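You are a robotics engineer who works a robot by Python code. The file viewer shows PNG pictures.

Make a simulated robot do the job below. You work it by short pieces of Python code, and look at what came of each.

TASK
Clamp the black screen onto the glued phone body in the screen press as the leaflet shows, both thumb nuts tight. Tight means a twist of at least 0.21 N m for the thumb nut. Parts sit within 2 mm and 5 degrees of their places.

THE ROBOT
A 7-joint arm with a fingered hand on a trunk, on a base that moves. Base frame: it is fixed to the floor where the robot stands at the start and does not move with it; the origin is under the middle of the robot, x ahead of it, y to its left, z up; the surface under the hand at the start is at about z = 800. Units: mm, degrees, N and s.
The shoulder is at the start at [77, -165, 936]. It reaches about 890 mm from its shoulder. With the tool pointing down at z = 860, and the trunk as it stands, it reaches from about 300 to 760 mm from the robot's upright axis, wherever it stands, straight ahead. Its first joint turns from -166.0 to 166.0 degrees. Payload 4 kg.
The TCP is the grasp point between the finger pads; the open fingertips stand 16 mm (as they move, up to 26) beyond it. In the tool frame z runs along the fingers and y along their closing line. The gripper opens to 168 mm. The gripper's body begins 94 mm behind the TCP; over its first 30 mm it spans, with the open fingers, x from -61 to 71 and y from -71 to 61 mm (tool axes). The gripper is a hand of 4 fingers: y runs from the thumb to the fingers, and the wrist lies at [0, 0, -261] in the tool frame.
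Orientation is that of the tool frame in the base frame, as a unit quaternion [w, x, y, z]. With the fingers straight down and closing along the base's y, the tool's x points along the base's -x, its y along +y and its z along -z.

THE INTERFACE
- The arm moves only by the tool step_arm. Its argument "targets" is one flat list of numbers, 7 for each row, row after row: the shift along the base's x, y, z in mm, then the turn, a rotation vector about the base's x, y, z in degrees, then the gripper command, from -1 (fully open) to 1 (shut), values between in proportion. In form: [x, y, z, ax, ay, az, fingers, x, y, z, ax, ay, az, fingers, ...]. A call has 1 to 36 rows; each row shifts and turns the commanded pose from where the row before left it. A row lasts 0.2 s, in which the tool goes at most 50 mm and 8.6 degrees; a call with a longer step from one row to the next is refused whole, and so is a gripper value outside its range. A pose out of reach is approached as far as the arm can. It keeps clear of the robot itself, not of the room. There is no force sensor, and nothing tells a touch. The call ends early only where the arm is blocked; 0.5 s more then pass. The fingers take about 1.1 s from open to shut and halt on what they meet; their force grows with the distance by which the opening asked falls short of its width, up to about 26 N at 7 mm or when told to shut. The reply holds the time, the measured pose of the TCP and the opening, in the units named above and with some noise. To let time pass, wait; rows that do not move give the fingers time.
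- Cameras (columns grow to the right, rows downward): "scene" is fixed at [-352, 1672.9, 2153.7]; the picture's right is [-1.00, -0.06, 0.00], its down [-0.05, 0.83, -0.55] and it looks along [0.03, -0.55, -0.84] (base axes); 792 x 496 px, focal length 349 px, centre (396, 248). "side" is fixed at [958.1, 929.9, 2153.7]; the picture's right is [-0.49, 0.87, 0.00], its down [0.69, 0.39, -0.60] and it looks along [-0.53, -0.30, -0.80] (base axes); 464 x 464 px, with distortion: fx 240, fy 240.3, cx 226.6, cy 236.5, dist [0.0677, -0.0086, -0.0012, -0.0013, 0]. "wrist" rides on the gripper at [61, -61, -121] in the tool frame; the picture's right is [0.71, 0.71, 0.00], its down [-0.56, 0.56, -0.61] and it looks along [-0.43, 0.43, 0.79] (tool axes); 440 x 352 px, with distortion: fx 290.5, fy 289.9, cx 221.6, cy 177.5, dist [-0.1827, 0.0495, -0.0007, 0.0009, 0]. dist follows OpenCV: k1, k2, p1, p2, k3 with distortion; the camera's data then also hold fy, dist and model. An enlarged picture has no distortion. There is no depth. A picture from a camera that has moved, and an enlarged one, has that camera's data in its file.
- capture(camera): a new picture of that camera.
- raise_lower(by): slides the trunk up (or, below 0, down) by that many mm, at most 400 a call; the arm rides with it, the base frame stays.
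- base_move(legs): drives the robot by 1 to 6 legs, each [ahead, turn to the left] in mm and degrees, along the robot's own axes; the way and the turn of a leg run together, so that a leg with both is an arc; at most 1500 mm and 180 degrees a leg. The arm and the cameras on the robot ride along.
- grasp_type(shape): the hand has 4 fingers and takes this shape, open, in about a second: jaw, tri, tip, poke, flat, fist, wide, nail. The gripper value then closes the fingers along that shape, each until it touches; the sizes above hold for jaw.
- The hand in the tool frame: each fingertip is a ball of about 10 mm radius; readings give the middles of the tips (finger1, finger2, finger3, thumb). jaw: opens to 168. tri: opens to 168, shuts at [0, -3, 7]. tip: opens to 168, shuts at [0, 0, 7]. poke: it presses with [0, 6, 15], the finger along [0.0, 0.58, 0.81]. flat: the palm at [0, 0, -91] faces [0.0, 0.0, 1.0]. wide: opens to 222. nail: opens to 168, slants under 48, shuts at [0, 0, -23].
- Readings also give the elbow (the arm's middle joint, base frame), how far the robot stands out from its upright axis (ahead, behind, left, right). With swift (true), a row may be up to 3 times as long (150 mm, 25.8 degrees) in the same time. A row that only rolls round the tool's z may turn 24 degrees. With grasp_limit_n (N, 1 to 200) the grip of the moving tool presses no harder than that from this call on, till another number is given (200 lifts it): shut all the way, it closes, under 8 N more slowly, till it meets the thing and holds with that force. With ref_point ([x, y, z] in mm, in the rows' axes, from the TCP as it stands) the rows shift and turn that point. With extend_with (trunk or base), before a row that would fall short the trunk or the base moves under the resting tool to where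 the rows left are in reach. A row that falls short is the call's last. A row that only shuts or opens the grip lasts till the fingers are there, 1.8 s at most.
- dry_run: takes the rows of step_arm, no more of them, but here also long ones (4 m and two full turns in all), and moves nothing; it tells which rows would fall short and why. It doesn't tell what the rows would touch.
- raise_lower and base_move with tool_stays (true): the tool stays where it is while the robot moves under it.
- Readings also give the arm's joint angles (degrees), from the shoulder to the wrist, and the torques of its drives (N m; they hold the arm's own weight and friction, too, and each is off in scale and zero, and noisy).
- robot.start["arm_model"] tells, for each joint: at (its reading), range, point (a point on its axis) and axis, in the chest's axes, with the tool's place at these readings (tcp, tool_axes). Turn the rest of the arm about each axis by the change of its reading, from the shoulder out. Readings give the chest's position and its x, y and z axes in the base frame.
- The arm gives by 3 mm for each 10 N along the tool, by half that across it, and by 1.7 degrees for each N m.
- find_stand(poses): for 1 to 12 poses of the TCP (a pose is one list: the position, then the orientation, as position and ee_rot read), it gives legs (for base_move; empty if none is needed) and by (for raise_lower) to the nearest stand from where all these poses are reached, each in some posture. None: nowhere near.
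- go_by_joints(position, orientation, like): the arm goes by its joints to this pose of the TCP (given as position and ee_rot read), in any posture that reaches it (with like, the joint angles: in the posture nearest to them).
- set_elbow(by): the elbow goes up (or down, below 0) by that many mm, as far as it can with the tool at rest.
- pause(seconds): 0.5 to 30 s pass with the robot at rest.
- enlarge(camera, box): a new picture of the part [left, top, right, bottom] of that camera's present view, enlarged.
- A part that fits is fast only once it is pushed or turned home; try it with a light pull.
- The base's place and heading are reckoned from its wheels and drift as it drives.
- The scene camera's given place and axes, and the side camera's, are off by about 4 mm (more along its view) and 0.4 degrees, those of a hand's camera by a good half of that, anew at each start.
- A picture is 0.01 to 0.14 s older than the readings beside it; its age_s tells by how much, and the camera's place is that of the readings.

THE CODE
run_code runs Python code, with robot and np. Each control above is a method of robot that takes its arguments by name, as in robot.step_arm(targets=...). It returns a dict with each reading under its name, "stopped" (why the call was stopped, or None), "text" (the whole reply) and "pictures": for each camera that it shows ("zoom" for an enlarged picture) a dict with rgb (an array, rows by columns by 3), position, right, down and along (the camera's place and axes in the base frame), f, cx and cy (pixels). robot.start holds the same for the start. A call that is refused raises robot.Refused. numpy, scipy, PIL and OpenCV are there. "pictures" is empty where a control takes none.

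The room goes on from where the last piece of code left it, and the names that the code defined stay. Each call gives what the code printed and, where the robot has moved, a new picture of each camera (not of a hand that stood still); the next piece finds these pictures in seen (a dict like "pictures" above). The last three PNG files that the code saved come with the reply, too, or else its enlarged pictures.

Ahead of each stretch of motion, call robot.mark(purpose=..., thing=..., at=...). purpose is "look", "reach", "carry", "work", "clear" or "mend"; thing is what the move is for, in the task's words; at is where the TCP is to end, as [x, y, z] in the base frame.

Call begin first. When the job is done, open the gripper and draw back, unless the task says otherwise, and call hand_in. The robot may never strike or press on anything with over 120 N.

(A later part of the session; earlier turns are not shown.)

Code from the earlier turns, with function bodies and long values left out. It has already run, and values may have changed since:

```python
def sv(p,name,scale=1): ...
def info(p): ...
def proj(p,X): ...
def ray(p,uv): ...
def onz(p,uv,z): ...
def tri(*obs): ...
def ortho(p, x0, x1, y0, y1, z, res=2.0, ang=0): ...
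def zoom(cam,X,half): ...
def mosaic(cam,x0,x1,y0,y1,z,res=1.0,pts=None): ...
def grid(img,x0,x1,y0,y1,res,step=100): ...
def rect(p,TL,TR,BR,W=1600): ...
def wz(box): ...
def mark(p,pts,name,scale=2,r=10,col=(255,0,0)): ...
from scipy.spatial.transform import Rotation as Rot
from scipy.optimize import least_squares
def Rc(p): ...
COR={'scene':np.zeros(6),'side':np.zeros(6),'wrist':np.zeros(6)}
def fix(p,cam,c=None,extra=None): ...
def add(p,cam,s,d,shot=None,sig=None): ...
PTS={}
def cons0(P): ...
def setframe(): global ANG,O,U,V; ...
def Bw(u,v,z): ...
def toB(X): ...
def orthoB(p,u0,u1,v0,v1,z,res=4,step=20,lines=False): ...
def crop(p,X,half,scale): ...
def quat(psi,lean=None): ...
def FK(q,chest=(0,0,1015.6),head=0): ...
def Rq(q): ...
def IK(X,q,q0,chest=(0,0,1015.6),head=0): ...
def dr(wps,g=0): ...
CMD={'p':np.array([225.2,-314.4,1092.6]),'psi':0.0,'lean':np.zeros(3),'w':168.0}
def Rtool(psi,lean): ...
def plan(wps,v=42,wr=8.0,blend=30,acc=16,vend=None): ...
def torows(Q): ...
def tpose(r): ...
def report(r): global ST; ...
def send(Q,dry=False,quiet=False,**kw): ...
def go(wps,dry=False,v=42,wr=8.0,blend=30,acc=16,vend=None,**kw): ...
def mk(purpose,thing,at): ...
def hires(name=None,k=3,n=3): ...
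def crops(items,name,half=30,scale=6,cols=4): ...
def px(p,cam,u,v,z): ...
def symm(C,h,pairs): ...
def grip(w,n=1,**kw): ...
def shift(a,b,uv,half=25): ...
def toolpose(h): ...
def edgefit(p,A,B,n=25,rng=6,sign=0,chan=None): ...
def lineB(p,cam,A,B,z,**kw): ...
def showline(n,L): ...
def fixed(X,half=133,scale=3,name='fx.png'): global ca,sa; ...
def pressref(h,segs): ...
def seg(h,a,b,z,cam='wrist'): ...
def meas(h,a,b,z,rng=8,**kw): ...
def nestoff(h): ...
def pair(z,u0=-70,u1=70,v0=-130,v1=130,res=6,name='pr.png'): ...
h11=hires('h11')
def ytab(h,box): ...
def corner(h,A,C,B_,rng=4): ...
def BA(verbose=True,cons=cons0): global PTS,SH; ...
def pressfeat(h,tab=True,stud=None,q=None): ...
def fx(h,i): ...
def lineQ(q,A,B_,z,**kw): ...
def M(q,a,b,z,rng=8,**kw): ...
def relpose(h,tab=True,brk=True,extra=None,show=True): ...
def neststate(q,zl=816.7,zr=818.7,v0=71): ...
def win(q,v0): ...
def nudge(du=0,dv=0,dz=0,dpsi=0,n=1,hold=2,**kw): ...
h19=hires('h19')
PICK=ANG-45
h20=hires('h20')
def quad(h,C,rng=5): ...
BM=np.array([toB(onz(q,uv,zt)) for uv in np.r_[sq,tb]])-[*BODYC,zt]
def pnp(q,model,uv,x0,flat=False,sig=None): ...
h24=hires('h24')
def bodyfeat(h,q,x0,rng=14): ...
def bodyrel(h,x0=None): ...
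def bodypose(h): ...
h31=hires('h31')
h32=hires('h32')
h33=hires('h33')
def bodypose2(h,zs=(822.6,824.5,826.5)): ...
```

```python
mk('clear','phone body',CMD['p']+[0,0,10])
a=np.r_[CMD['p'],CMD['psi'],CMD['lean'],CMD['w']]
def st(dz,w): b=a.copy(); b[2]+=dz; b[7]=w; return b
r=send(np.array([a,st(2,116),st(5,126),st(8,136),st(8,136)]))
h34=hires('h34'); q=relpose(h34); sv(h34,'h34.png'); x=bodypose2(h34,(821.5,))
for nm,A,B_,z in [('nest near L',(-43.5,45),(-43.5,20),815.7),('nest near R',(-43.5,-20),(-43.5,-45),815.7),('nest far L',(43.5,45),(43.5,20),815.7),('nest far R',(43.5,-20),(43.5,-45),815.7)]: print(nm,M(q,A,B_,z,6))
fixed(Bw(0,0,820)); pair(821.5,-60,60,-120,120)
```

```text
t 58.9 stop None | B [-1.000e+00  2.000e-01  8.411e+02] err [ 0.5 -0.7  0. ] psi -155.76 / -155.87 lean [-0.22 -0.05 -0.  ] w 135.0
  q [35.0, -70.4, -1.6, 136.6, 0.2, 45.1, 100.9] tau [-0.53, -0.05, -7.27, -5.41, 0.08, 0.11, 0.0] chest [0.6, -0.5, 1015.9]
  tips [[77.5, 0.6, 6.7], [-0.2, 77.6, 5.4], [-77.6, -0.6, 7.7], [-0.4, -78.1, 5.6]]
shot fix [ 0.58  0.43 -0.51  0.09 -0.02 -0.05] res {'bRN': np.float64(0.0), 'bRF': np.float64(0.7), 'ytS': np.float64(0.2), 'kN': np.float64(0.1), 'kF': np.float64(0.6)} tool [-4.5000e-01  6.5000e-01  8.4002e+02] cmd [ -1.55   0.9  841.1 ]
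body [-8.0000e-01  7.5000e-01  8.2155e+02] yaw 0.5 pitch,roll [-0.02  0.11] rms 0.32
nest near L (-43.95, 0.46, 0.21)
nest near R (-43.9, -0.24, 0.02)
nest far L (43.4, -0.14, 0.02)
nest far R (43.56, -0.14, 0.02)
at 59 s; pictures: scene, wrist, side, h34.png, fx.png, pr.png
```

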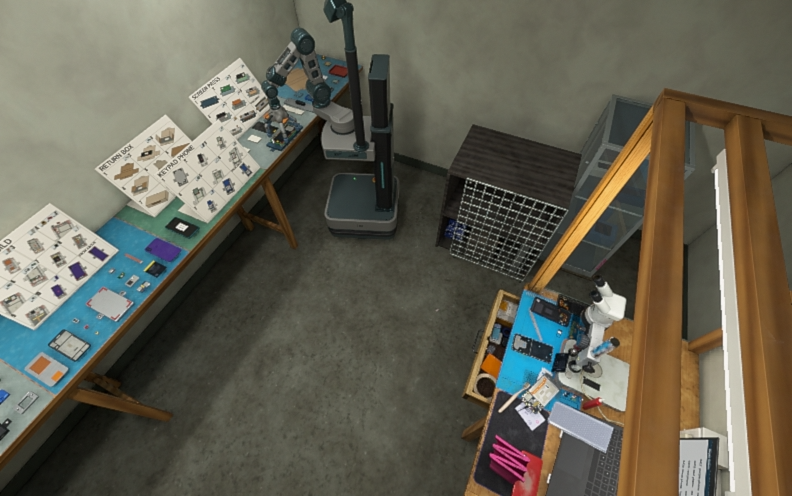

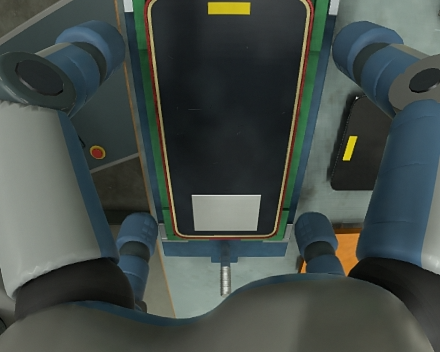

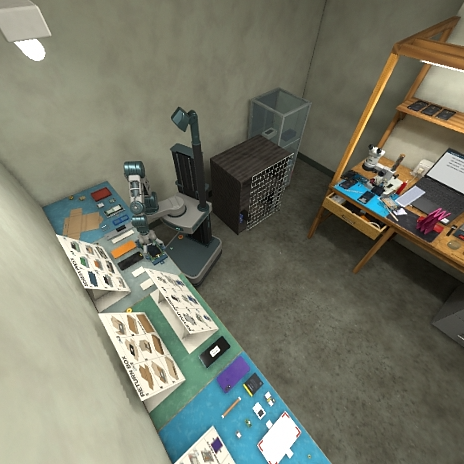

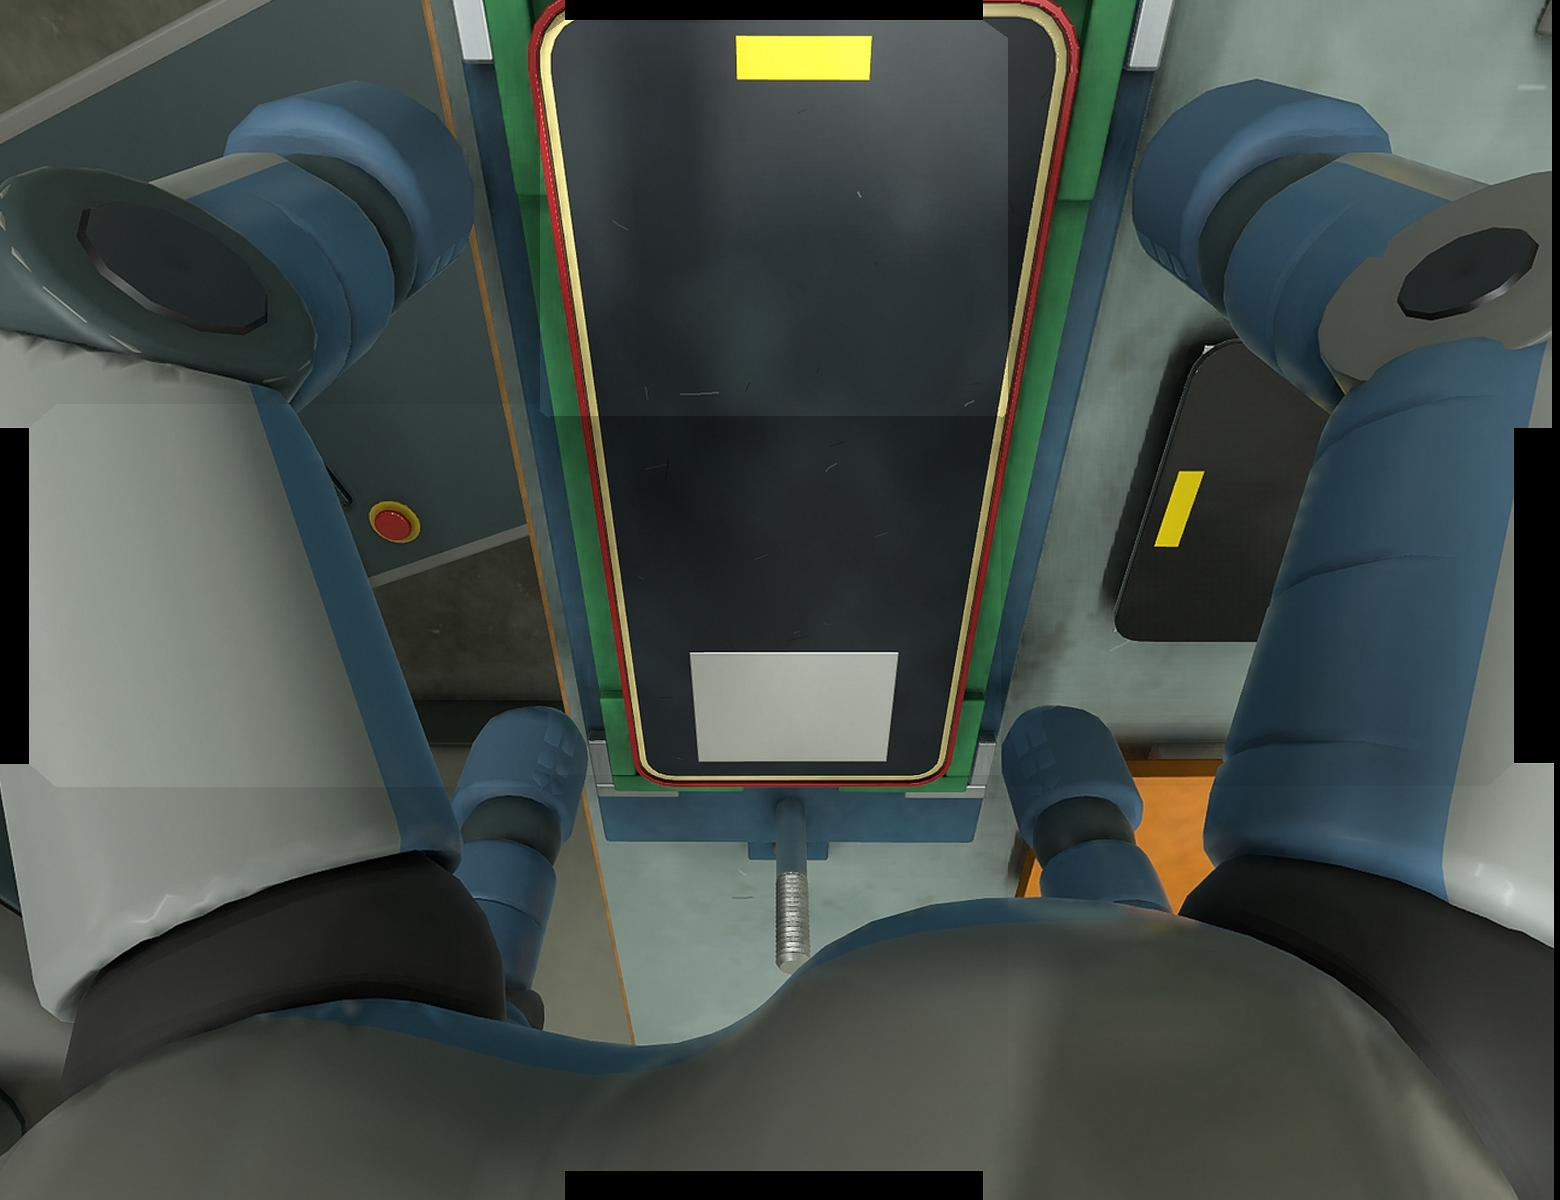

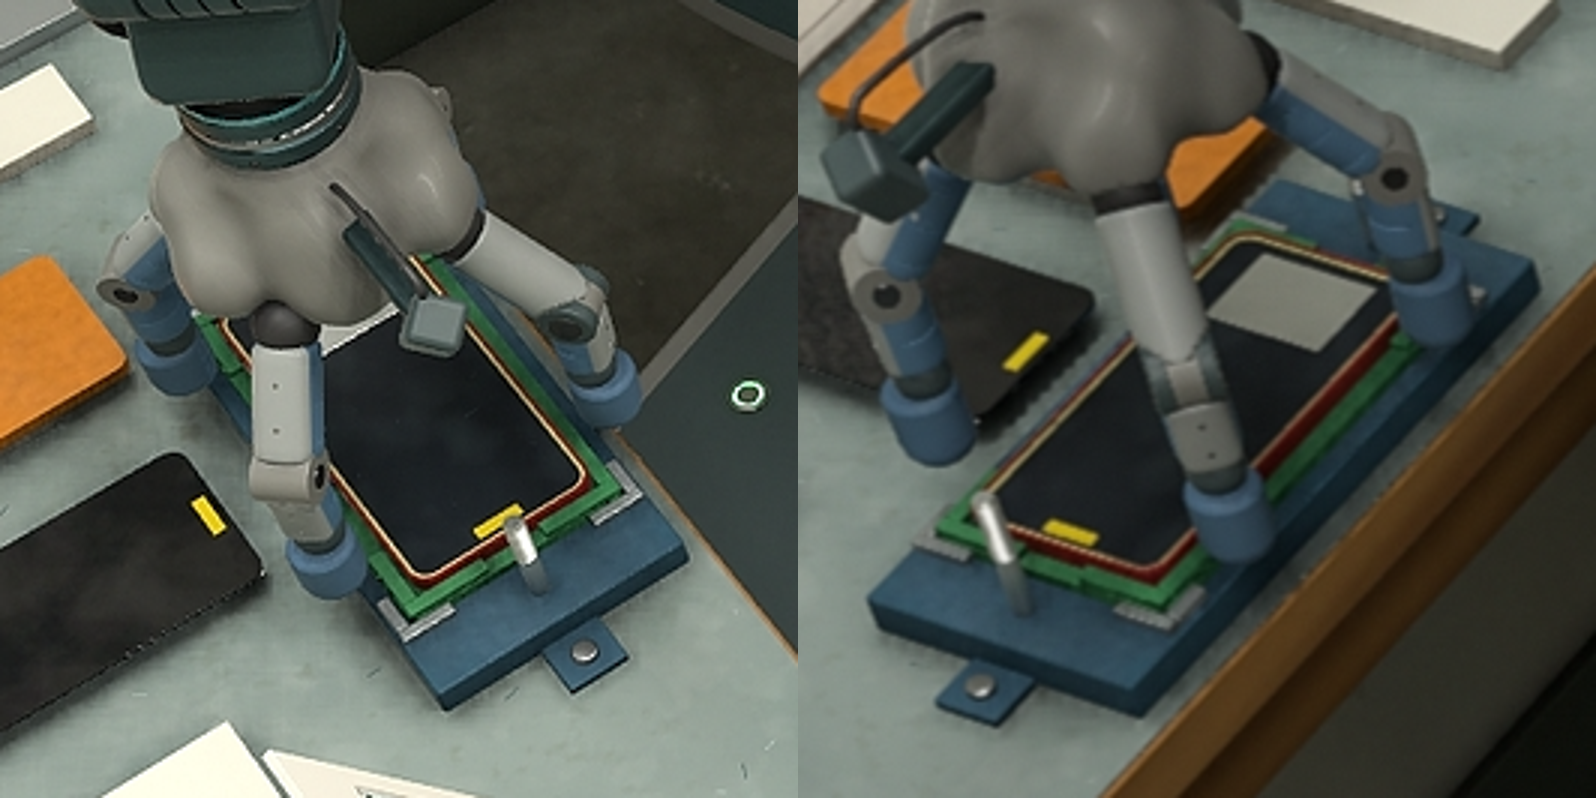

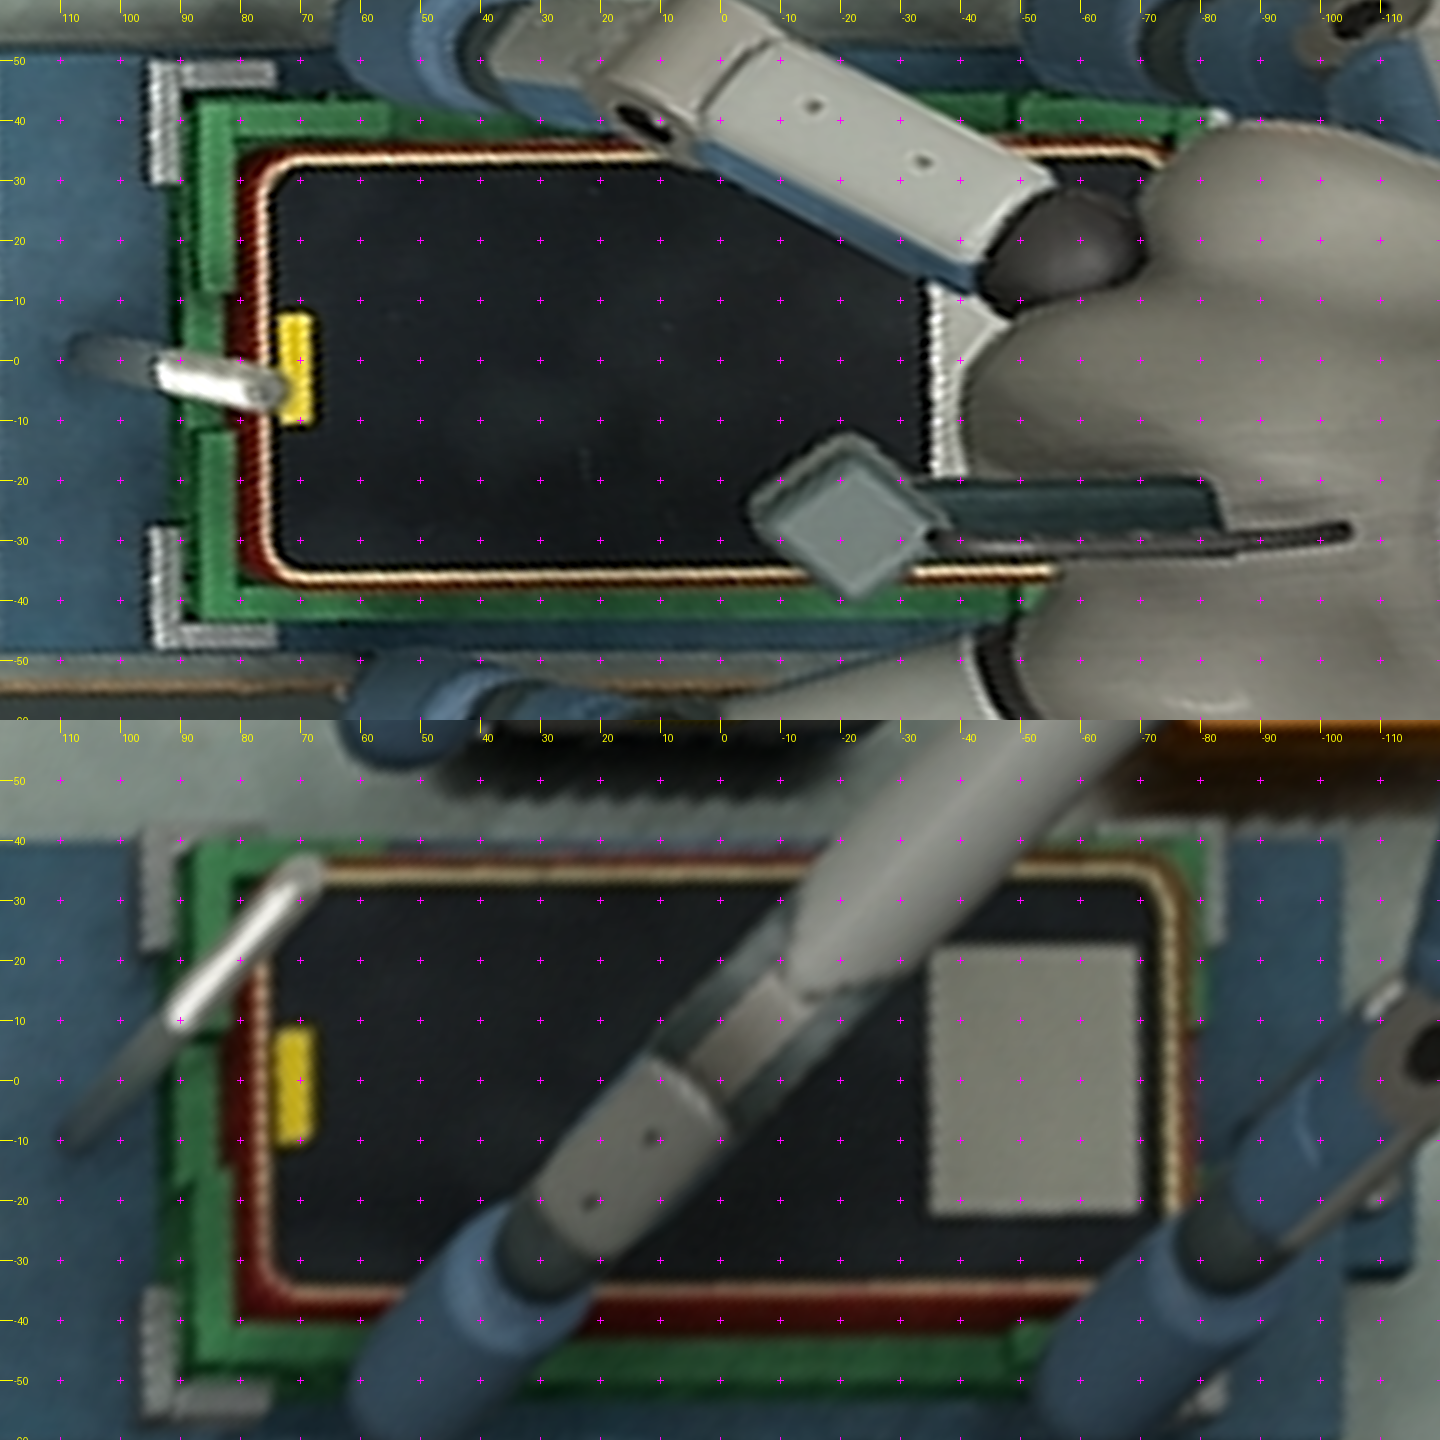

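```python
BODY=x.copy()
H=Bw(147.3,-7.9,836)
mk('reach','black screen',Bw(147.3,-7.9,817))
c=toB(CMD['p'])
wps=[dict(p=Bw(c[0],c[1],884),blend=14),dict(p=Bw(140,-7.9,882),psi=PICK,w=119,blend=25),dict(p=H)]
r=go(wps,v=40,acc=12,vend=7)
h35=hires('h35'); sv(h35,'h35.png')
orthoB(fix(h35,'wrist'),62,232,-60,45,808.1,8,10).save('o1.png'); fixed(Bw(0,0,820))
```

```text
t 62.5 stop None | B [148.1  -7.6 836.7] err [0.8 0.3 0.7] psi -66.17 / -66.41 lean [-0.29  0.19  0.  ] w 118.4
  q [43.2, -59.5, 21.2, 107.2, 0.3, 51.9, -7.7] tau [-0.25, -0.64, -12.81, -5.31, 0.13, 0.03, 0.02] chest [0.7, -0.5, 1015.4]
  tips [[68.2, -0.3, 6.5], [0.0, 69.2, 6.8], [-69.8, -0.8, 6.5], [-0.1, -69.1, 7.4]]
at 62 s; pictures: scene, wrist, side, h35.png, o1.png, fx.png
```

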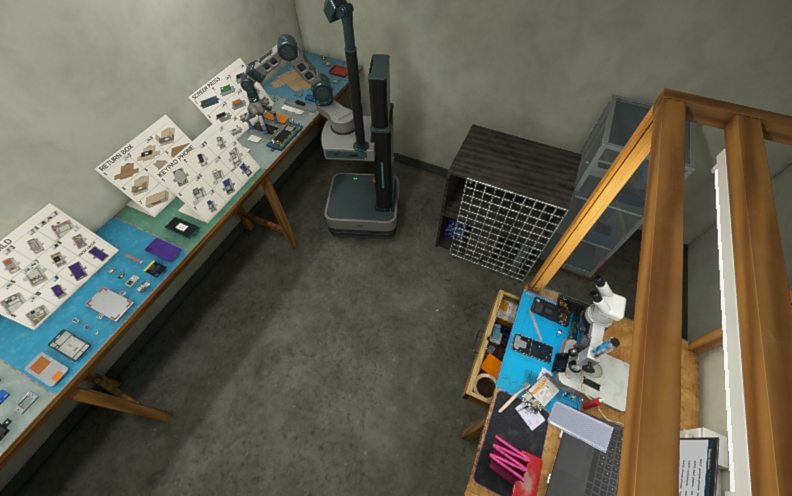

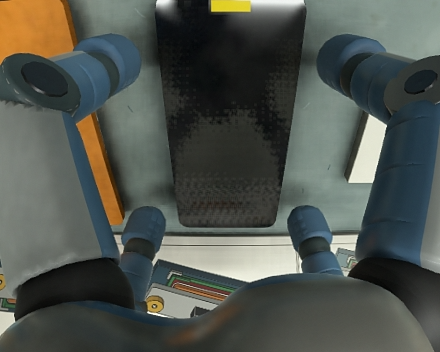

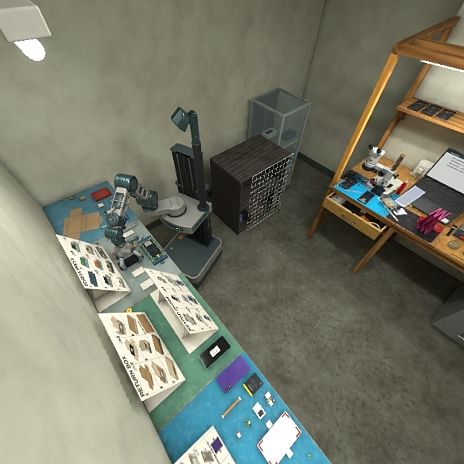

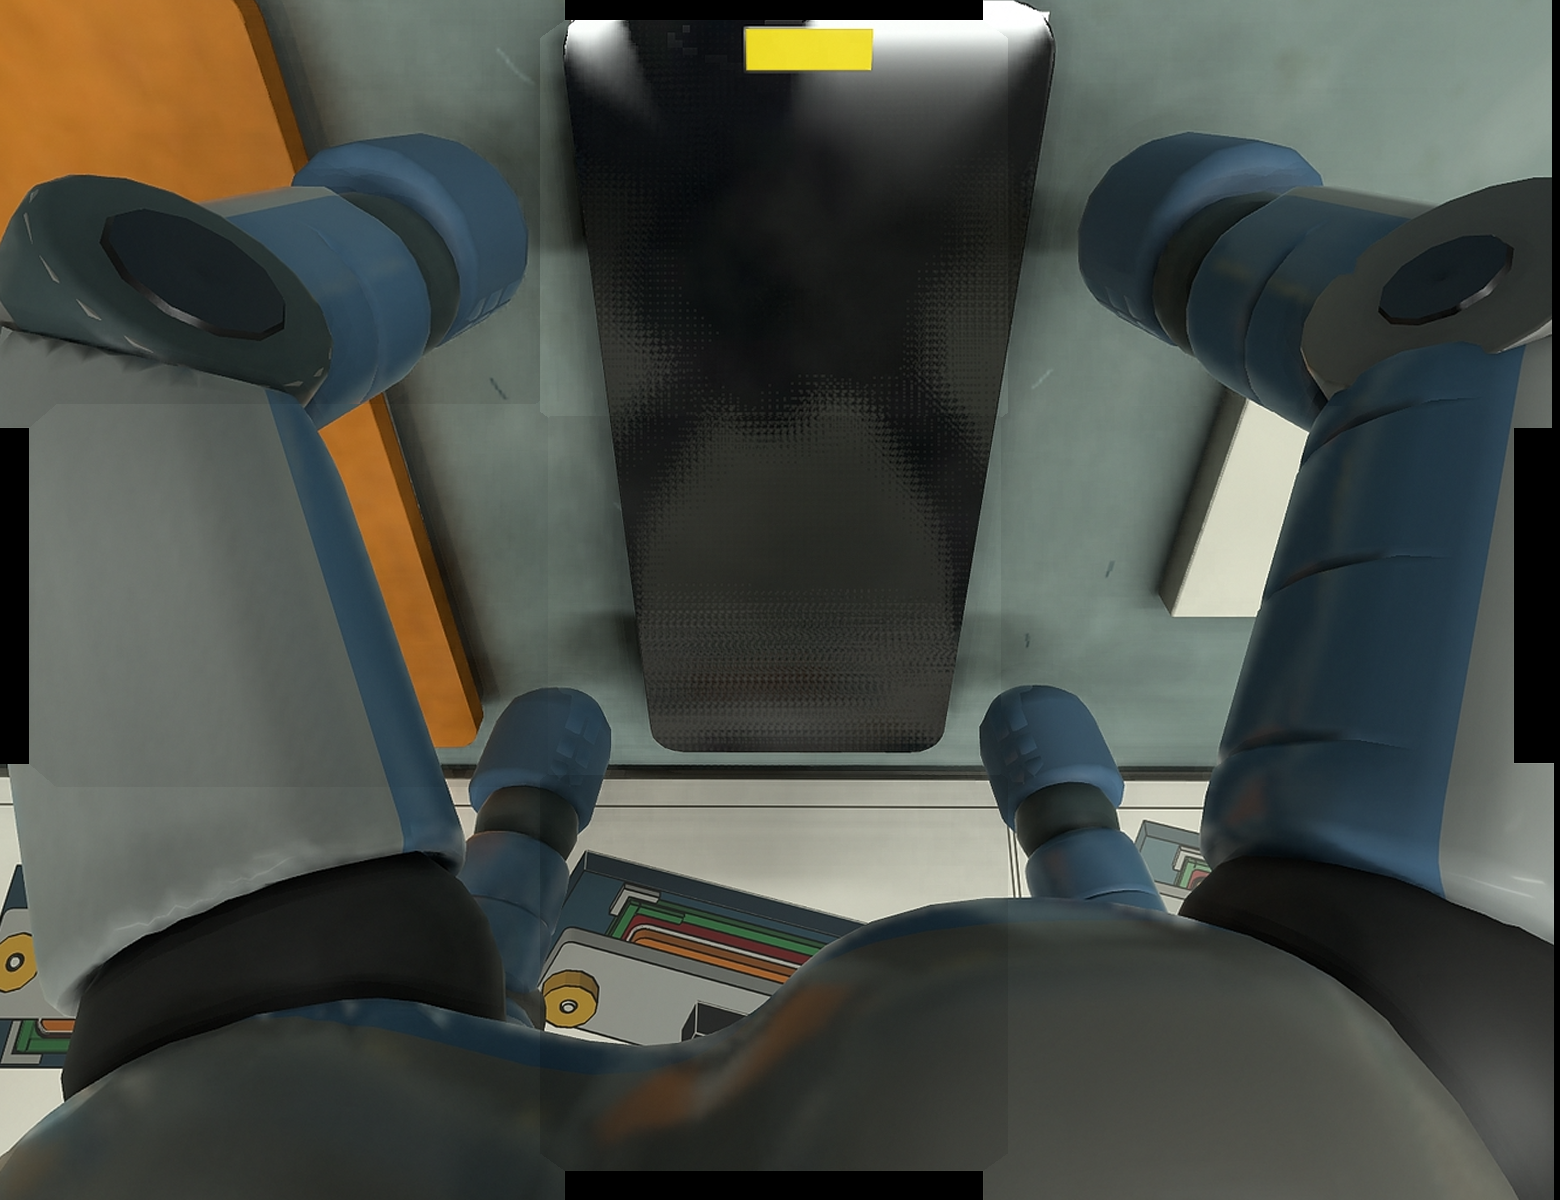

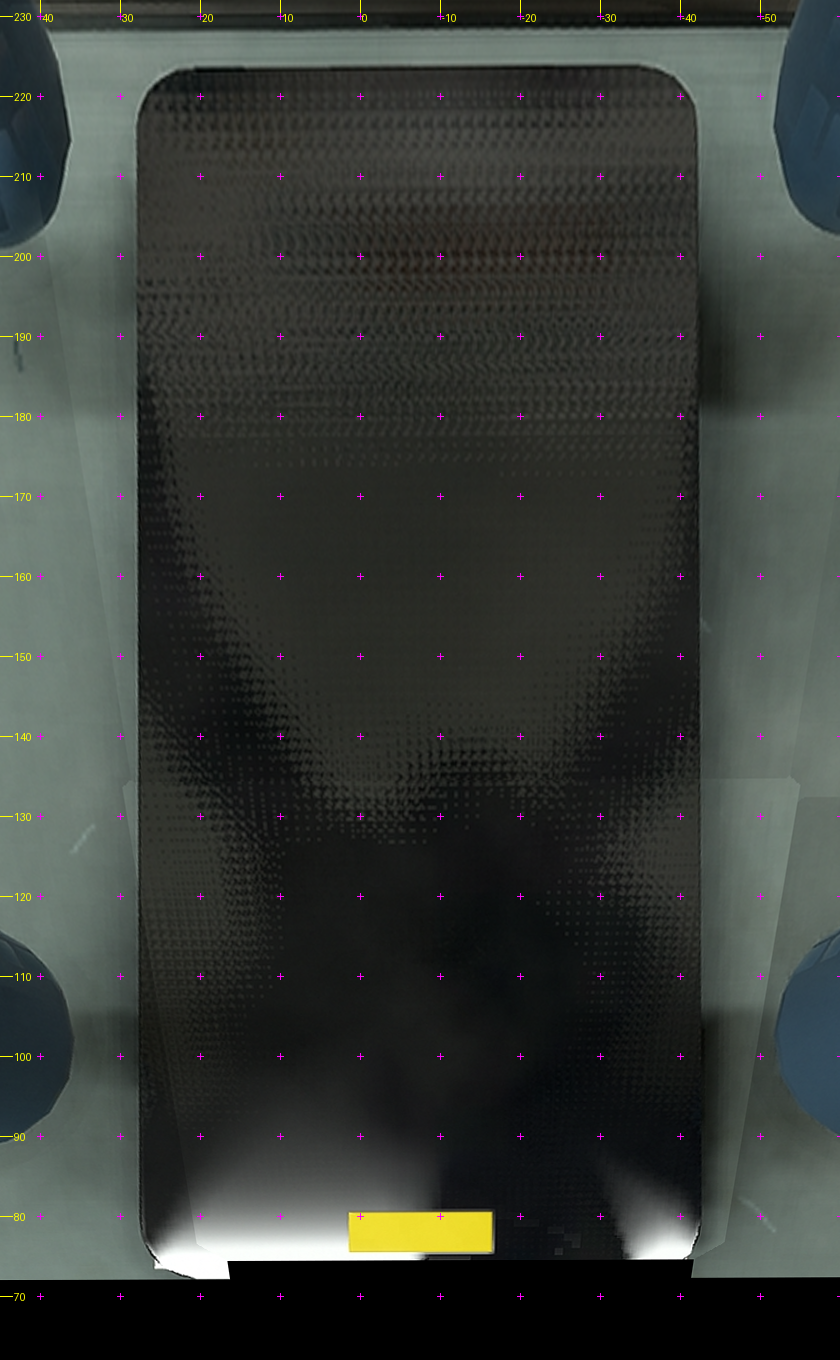

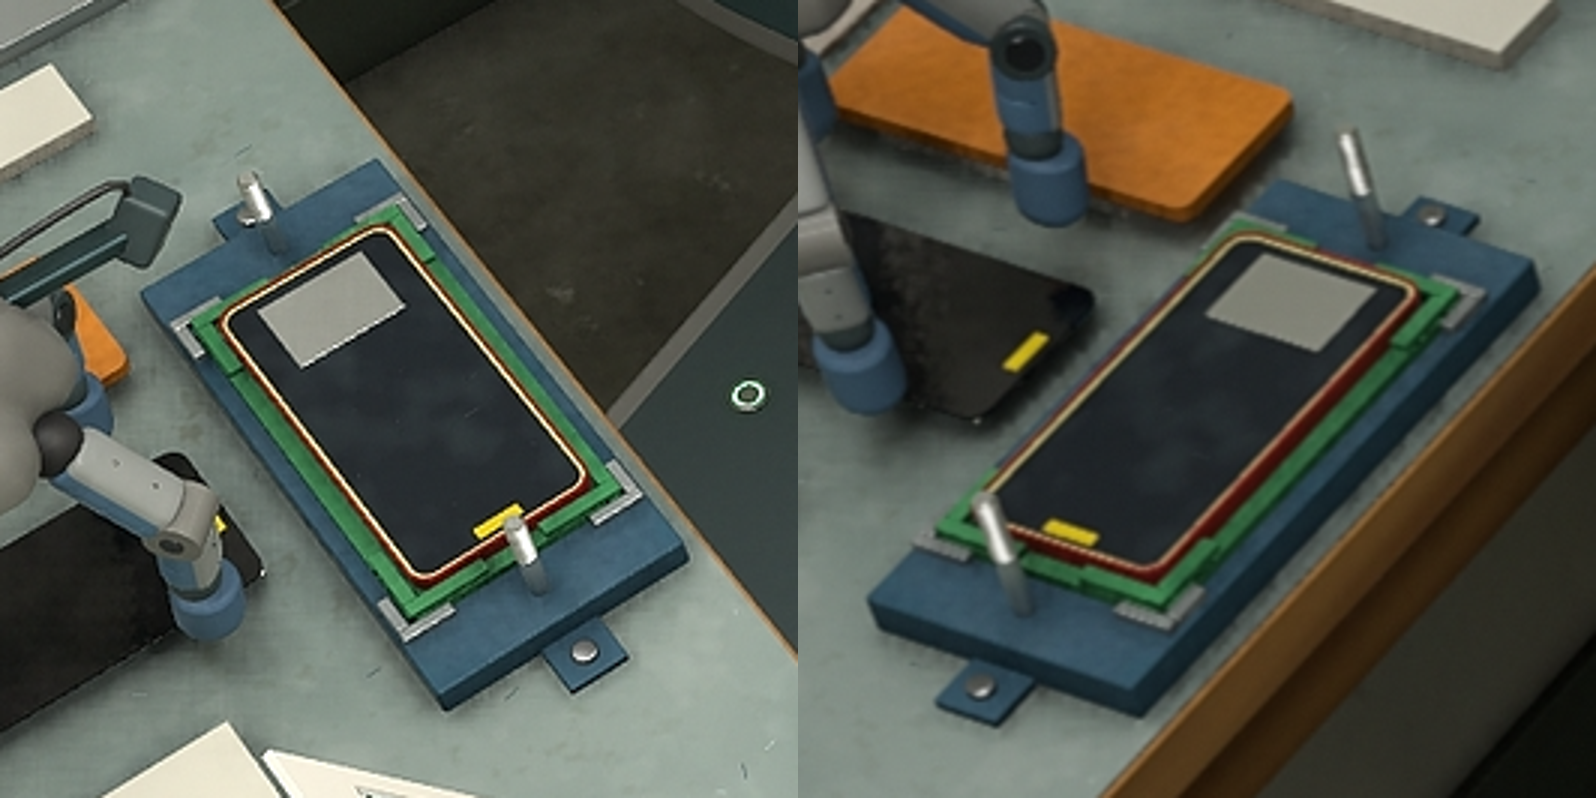

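```python
crops([(h35,(1041,377),'a35'),(h11,(511,357),'a11'),(h20,(477,418),'a20'),(h24,(503,373),'a24'),(h35,(1027,640),'b35'),(h11,(597,611),'b11'),(h24,(595,632),'b24'),(h11,(470,470),'edge'),(h19,(1260,376),'edge'),(h19,(1165,500),'edge'),(h35,(1165,605),'strip'),(h20,(430,540),'edge')],'cr.png',half=24,scale=8)
tS=quad(h35,[(745,28.5),(873,28.5),(871,70),(746.5,70.5)],3)
add(h35,'wrist',1,dict(ytS=tS.mean(0),sa=(1041,377),sb=(1027,640)),shot=35,sig=1.0)
add(h11,'wrist',1,dict(sa=(511,357),sb=(597,611)),shot=11,sig=1.5); add(h20,'wrist',1,dict(sa=(477,418)),shot=20,sig=1.5)
BA(False); setframe(); print(O,ANG,COR['wrist'].round(2),SH[35].round(2))
for k in ['sa','sb','ytS','ytB','bRN','w1','holeN','studR']: print(k,toB(PTS[k]).round(2))
q=fx(h35,35); z=PTS['ytS'][2]
print(M(q,(125,-42.8),(205,-42.8),z,6),M(q,(125,27.5),(205,27.5),z,6),M(q,(223,-30),(223,15),z,6),[toB(onz(q,uv,z)).round(2) for uv in tS])
print('tool',toB(toolpose(h35)[0]+SH[35][:3]).round(2),'cmd',toB(CMD['p']).round(2))
```

```text
[405.57678247  51.80164716   0.        ] -21.415401953838142 [-3.29 -1.    3.5   0.1   0.03  0.16] [-0.34  0.02  0.36  0.    0.   -0.01]
sa [131.39  37.86 797.15]
sb [196.69  46.76 796.91]
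ytS [ 77.44  -7.73 808.12]
ytB [ 77.27  95.21 812.78]
bRN [ -50.09 -114.59  810.66]
w1 [  25.68 -242.64  805.8 ]
holeN [ -16.77 -289.35  807.71]
studR [  0.   -98.73 855.38]
(-42.65, 0.24, 0.03) (27.75, 0.12, 0.02) (223.66, -0.41, 0.03) [array([ 74.67, -16.88, 808.12]), array([ 75.26,   1.32, 808.12]), array([ 80.05,   1.29, 808.12]), array([ 80.13, -16.59, 808.12])]
tool [147.83  -8.28 835.07] cmd [147.31  -7.92 836.  ]
at 62 s; pictures: cr.png
```

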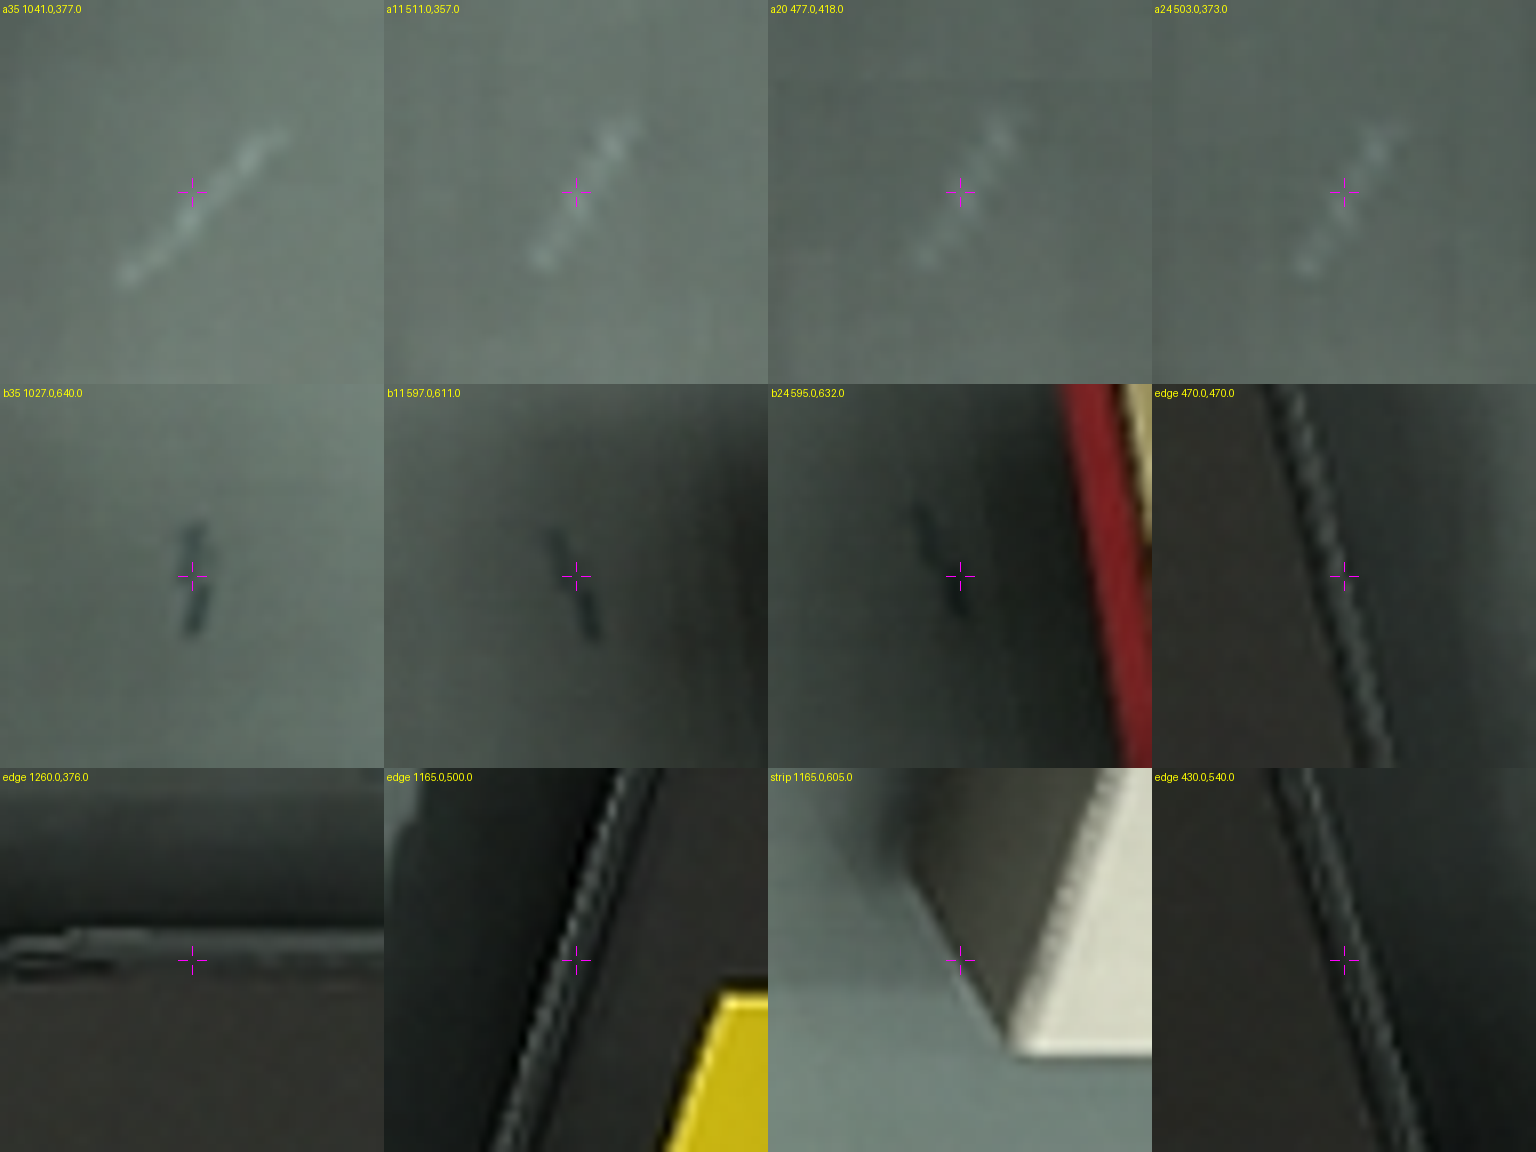

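```python
G=Bw(147.2,-7.3,816.8)
mk('reach','black screen',G)
r=go([dict(p=G+[0,0,11],psi=PICK+0.1,w=117,blend=3),dict(p=G)],v=8,acc=5,vend=3)
h36=hires('h36')
r=grip(96,n=5,grasp_limit_n=18)
h37=hires('h37'); sv(h37,'h37.png')
SW,SL=35.2,75.9
def ransac_line(P,tol=0.7):
    best=None
    for i in range(len(P)):
        for j in range(i+3,len(P)):
            d=P[j]-P[i]; n=np.array([-d[1],d[0]])/np.linalg.norm(d); m=abs((P-P[i])@n)<tol
            if best is None or m.sum()>best.sum(): best=m
    return P[best]
def platepose(h,q,x0,W=SW,L=SL,tab=True,rng=7,sides=((-20,25),(58,66)),sig=(50,50,20,50,5,.5),chan=None,end=True,show=True):
    """pose of a flat plate from its two long edges, its far end and its yellow tab"""
    x=np.array(x0,float)
    def W3(x,m):
        B_=np.atleast_2d(m)@Rot.from_euler('ZYX',x[3:],degrees=True).as_matrix().T+x[:3]; return O+B_[:,:1]*U+B_[:,1:2]*V+B_[:,2:]*[0,0,1]
    segs=[((a,s*W,0),(b,s*W,0)) for s in(-1,1) for a,b in sides]+([((L,-24,0),(L,24,0))] if end else [])
    for it in range(2):
        E=[]
        for a,b in segs:
            A,B_=proj(q,W3(x,[a,b])); kw={} if chan is None else dict(chan=chan,sign=np.sign(np.cross(np.r_[B_-A,0],np.r_[proj(q,W3(x,[0,0,0]))[0]-A,0])[2]))
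            E.append(ransac_line(edgefit(h,A,B_,n=15,rng=rng if it==0 else 3,**kw)))
        if tab:
            TM=np.array([[-72.5,-9,0],[-72.5,9,0],[-67.5,9,0],[-67.5,-9,0]]); uv=proj(q,W3(x,TM)); cx,cy=uv.mean(0).astype(int)
            c=ytab(h,(cx-130,20,cx+130,cy+70)); T=quad(h,uv-uv.mean(0)+c,4)
        def f(y):
            r_=[]
            for (a,b),P in zip(segs,E):
                A,B_=proj(q,W3(y,[a,b])); d=B_-A; r_.append((P-A)@np.array([-d[1],d[0]])/np.linalg.norm(d)/1.0)
            if tab: r_.append((proj(q,W3(y,TM))-T).ravel()/.6)
            return np.r_[np.concatenate(r_),(y-x0)/np.array(sig)]
        s=least_squares(f,x,loss='soft_l1'); x=s.x
    if show: print('plate',x[:3].round(2),'ypr',x[3:].round(2),'rms',np.sqrt(np.mean(s.fun[:-6]**2)).round(2),'n',[len(e) for e in E])
    return x
def platerel(h,dz,**kw):
    tp=toB(toolpose(h)[0]); x=platepose(h,fix(h,'wrist'),[tp[0],tp[1],tp[2]+dz,float(h['cmd']['psi'])-PICK,0,0],**kw); print('  rel',(x[:3]-tp).round(2),'tool',tp.round(2)); return x
platerel(h35,-27,sides=((-20,25),(40,66))); platerel(h36,-8); platerel(h37,-8)
```

```text
t 63.7 stop None | B [148.1  -7.3 816.4] err [ 0.9 -0.  -0.4] psi -66.17 / -66.31 lean [-0.35  0.09  0.  ] w 117.1
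  q [43.2, -59.6, 23.3, 108.3, 0.3, 48.6, -7.5] tau [0.09, -0.14, -12.05, -5.34, 0.07, 0.08, -0.05] chest [0.5, -0.5, 1015.4]
  tips [[67.7, -0.9, 7.4], [0.0, 69.2, 6.8], [-68.2, 0.1, 5.5], [0.3, -68.0, 6.4]]
t 65.4 stop None | B [148.4  -7.4 816.1] err [ 1.2 -0.1 -0.7] psi -66.17 / -66.31 lean [-0.35  0.09  0.  ] w 97.2
  q [43.1, -59.6, 23.3, 108.3, 0.3, 48.5, -7.5] tau [0.11, -0.06, -12.09, -5.55, -0.1, 0.1, -0.07] chest [-0.4, -0.1, 1015.4]
  tips [[58.1, 0.6, 6.9], [0.2, 57.6, 6.6], [-59.6, 0.1, 7.2], [-0.2, -57.6, 6.1]]
plate [147.96  -7.35 807.74] ypr [ 0.19 -0.09 -0.09] rms 0.89 n [15, 13, 15, 15, 15]
  rel [ -0.2    0.82 -26.97] tool [148.15  -8.17 834.72]
plate [146.71  -7.98 807.97] ypr [ 0.1   0.05 -0.15] rms 0.23 n [15, 15, 15, 15, 15]
  rel [ 0.76 -0.02 -8.24] tool [145.95  -7.96 816.21]
plate [149.97 -11.58 822.52] ypr [ 3.21 11.02  3.96] rms 3.68 n [7, 7, 6, 10, 8]
  rel [ 3.78 -3.5   6.5 ] tool [146.19  -8.08 816.02]
at 65 s; pictures: scene, wrist, side, h37.png
```

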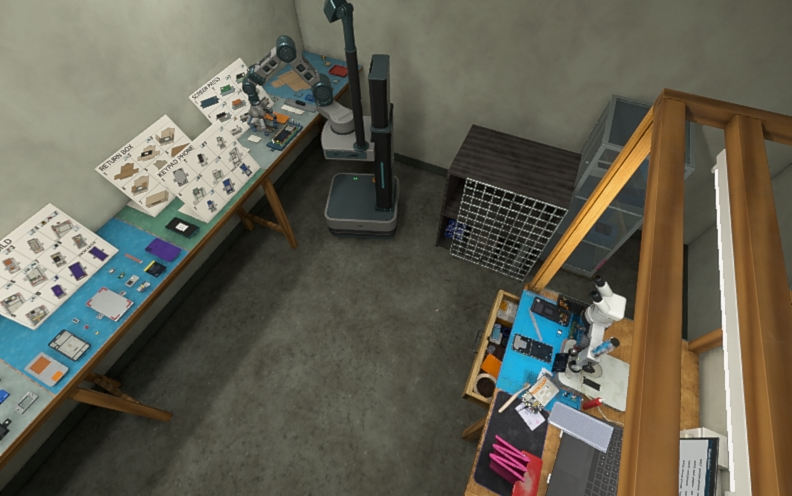

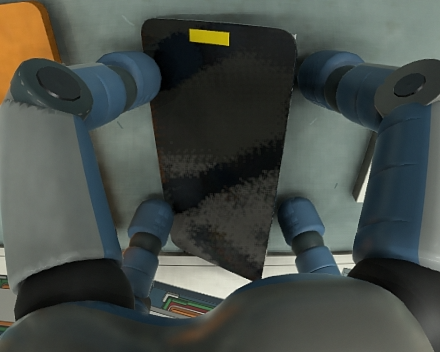

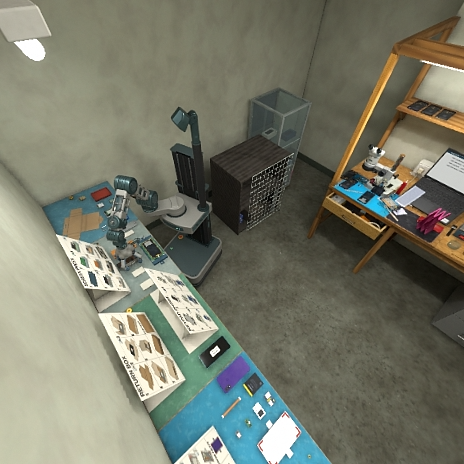

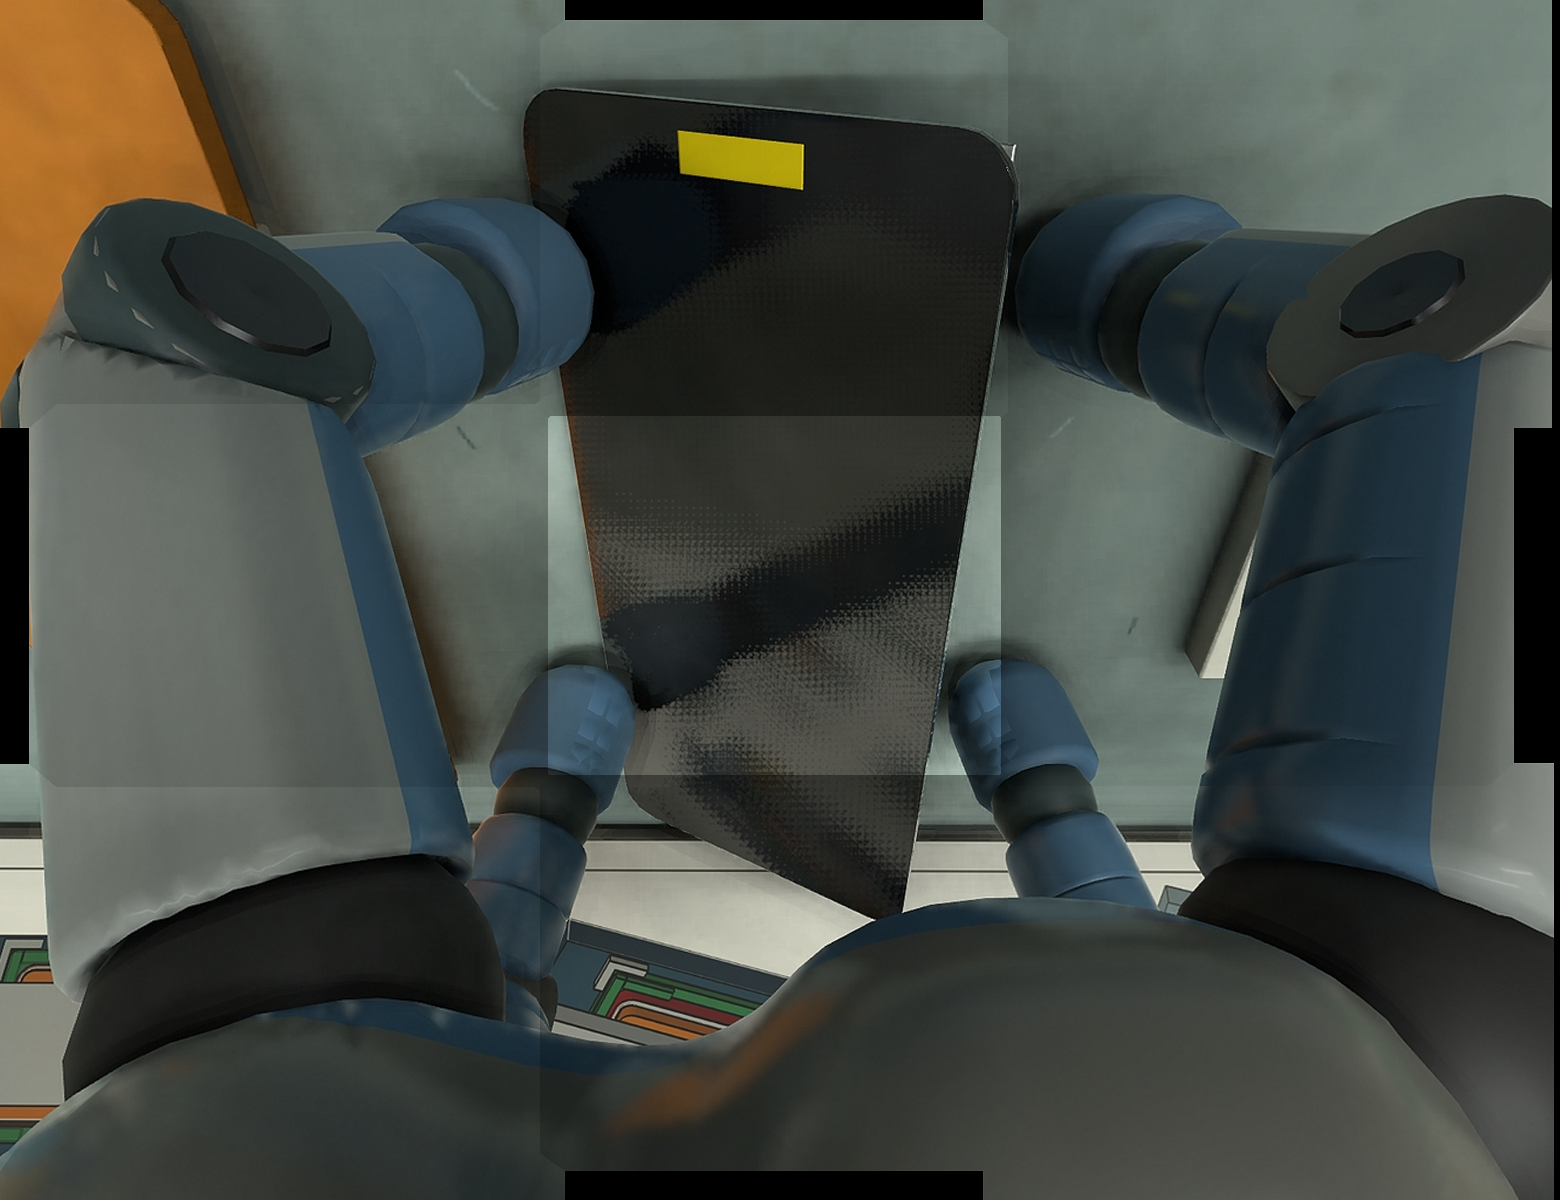

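```python
fixed(Bw(147,-8,815),half=100,scale=4)
h38=hires('h38'); sv(h38,'h38.png')
q=fix(h38,'wrist')
T=quad(h38,[(678,131),(803,145),(803,190),(680,173)],4); print(T.round(1))
TM=np.array([[-72.5,-9,0],[-72.5,9,0],[-67.5,9,0],[-67.5,-9,0]])
x,e,_=pnp(q,TM,T,[155,-12,815,0,0,25],sig=[50,50,50,20,10,50]); print(x.round(1),e)
x=platepose(h38,q,x,rng=25,sides=((-60,-52),(-20,25),(50,60)),sig=(50,50,50,50,20,50))
x=platepose(h38,q,x,rng=8,sides=((-20,25),(50,60)),sig=(50,50,50,50,20,50))
R=Rot.from_euler('ZYX',x[3:],degrees=True).as_matrix()
for m in [(-SL,-SW,0),(-SL,SW,0),(SL,SW,0),(SL,-SW,0)]: print((R@np.array(m)+x[:3]).round(1))
```

```text
[[677.6 130.2]
 [804.4 144.5]
 [802.6 190. ]
 [680.3 173.4]]
[ 1.551e+02 -1.720e+01  8.166e+02 -7.000e-01 -7.000e-01  2.850e+01] 0.1891460242476866
plate [154.82 -16.52 816.19] ypr [-0.23  0.79 28.71] rms 0.95 n [9, 15, 8, 10, 10, 15, 15]
plate [155.06 -16.55 815.52] ypr [-0.14  0.34 28.39] rms 0.63 n [15, 10, 10, 15, 15]
[ 79.  -47.3 799.2]
[ 79.3  14.6 832.7]
[231.1  14.2 831.8]
[230.8 -47.7 798.3]
at 65 s; pictures: fx.png, h38.png
```

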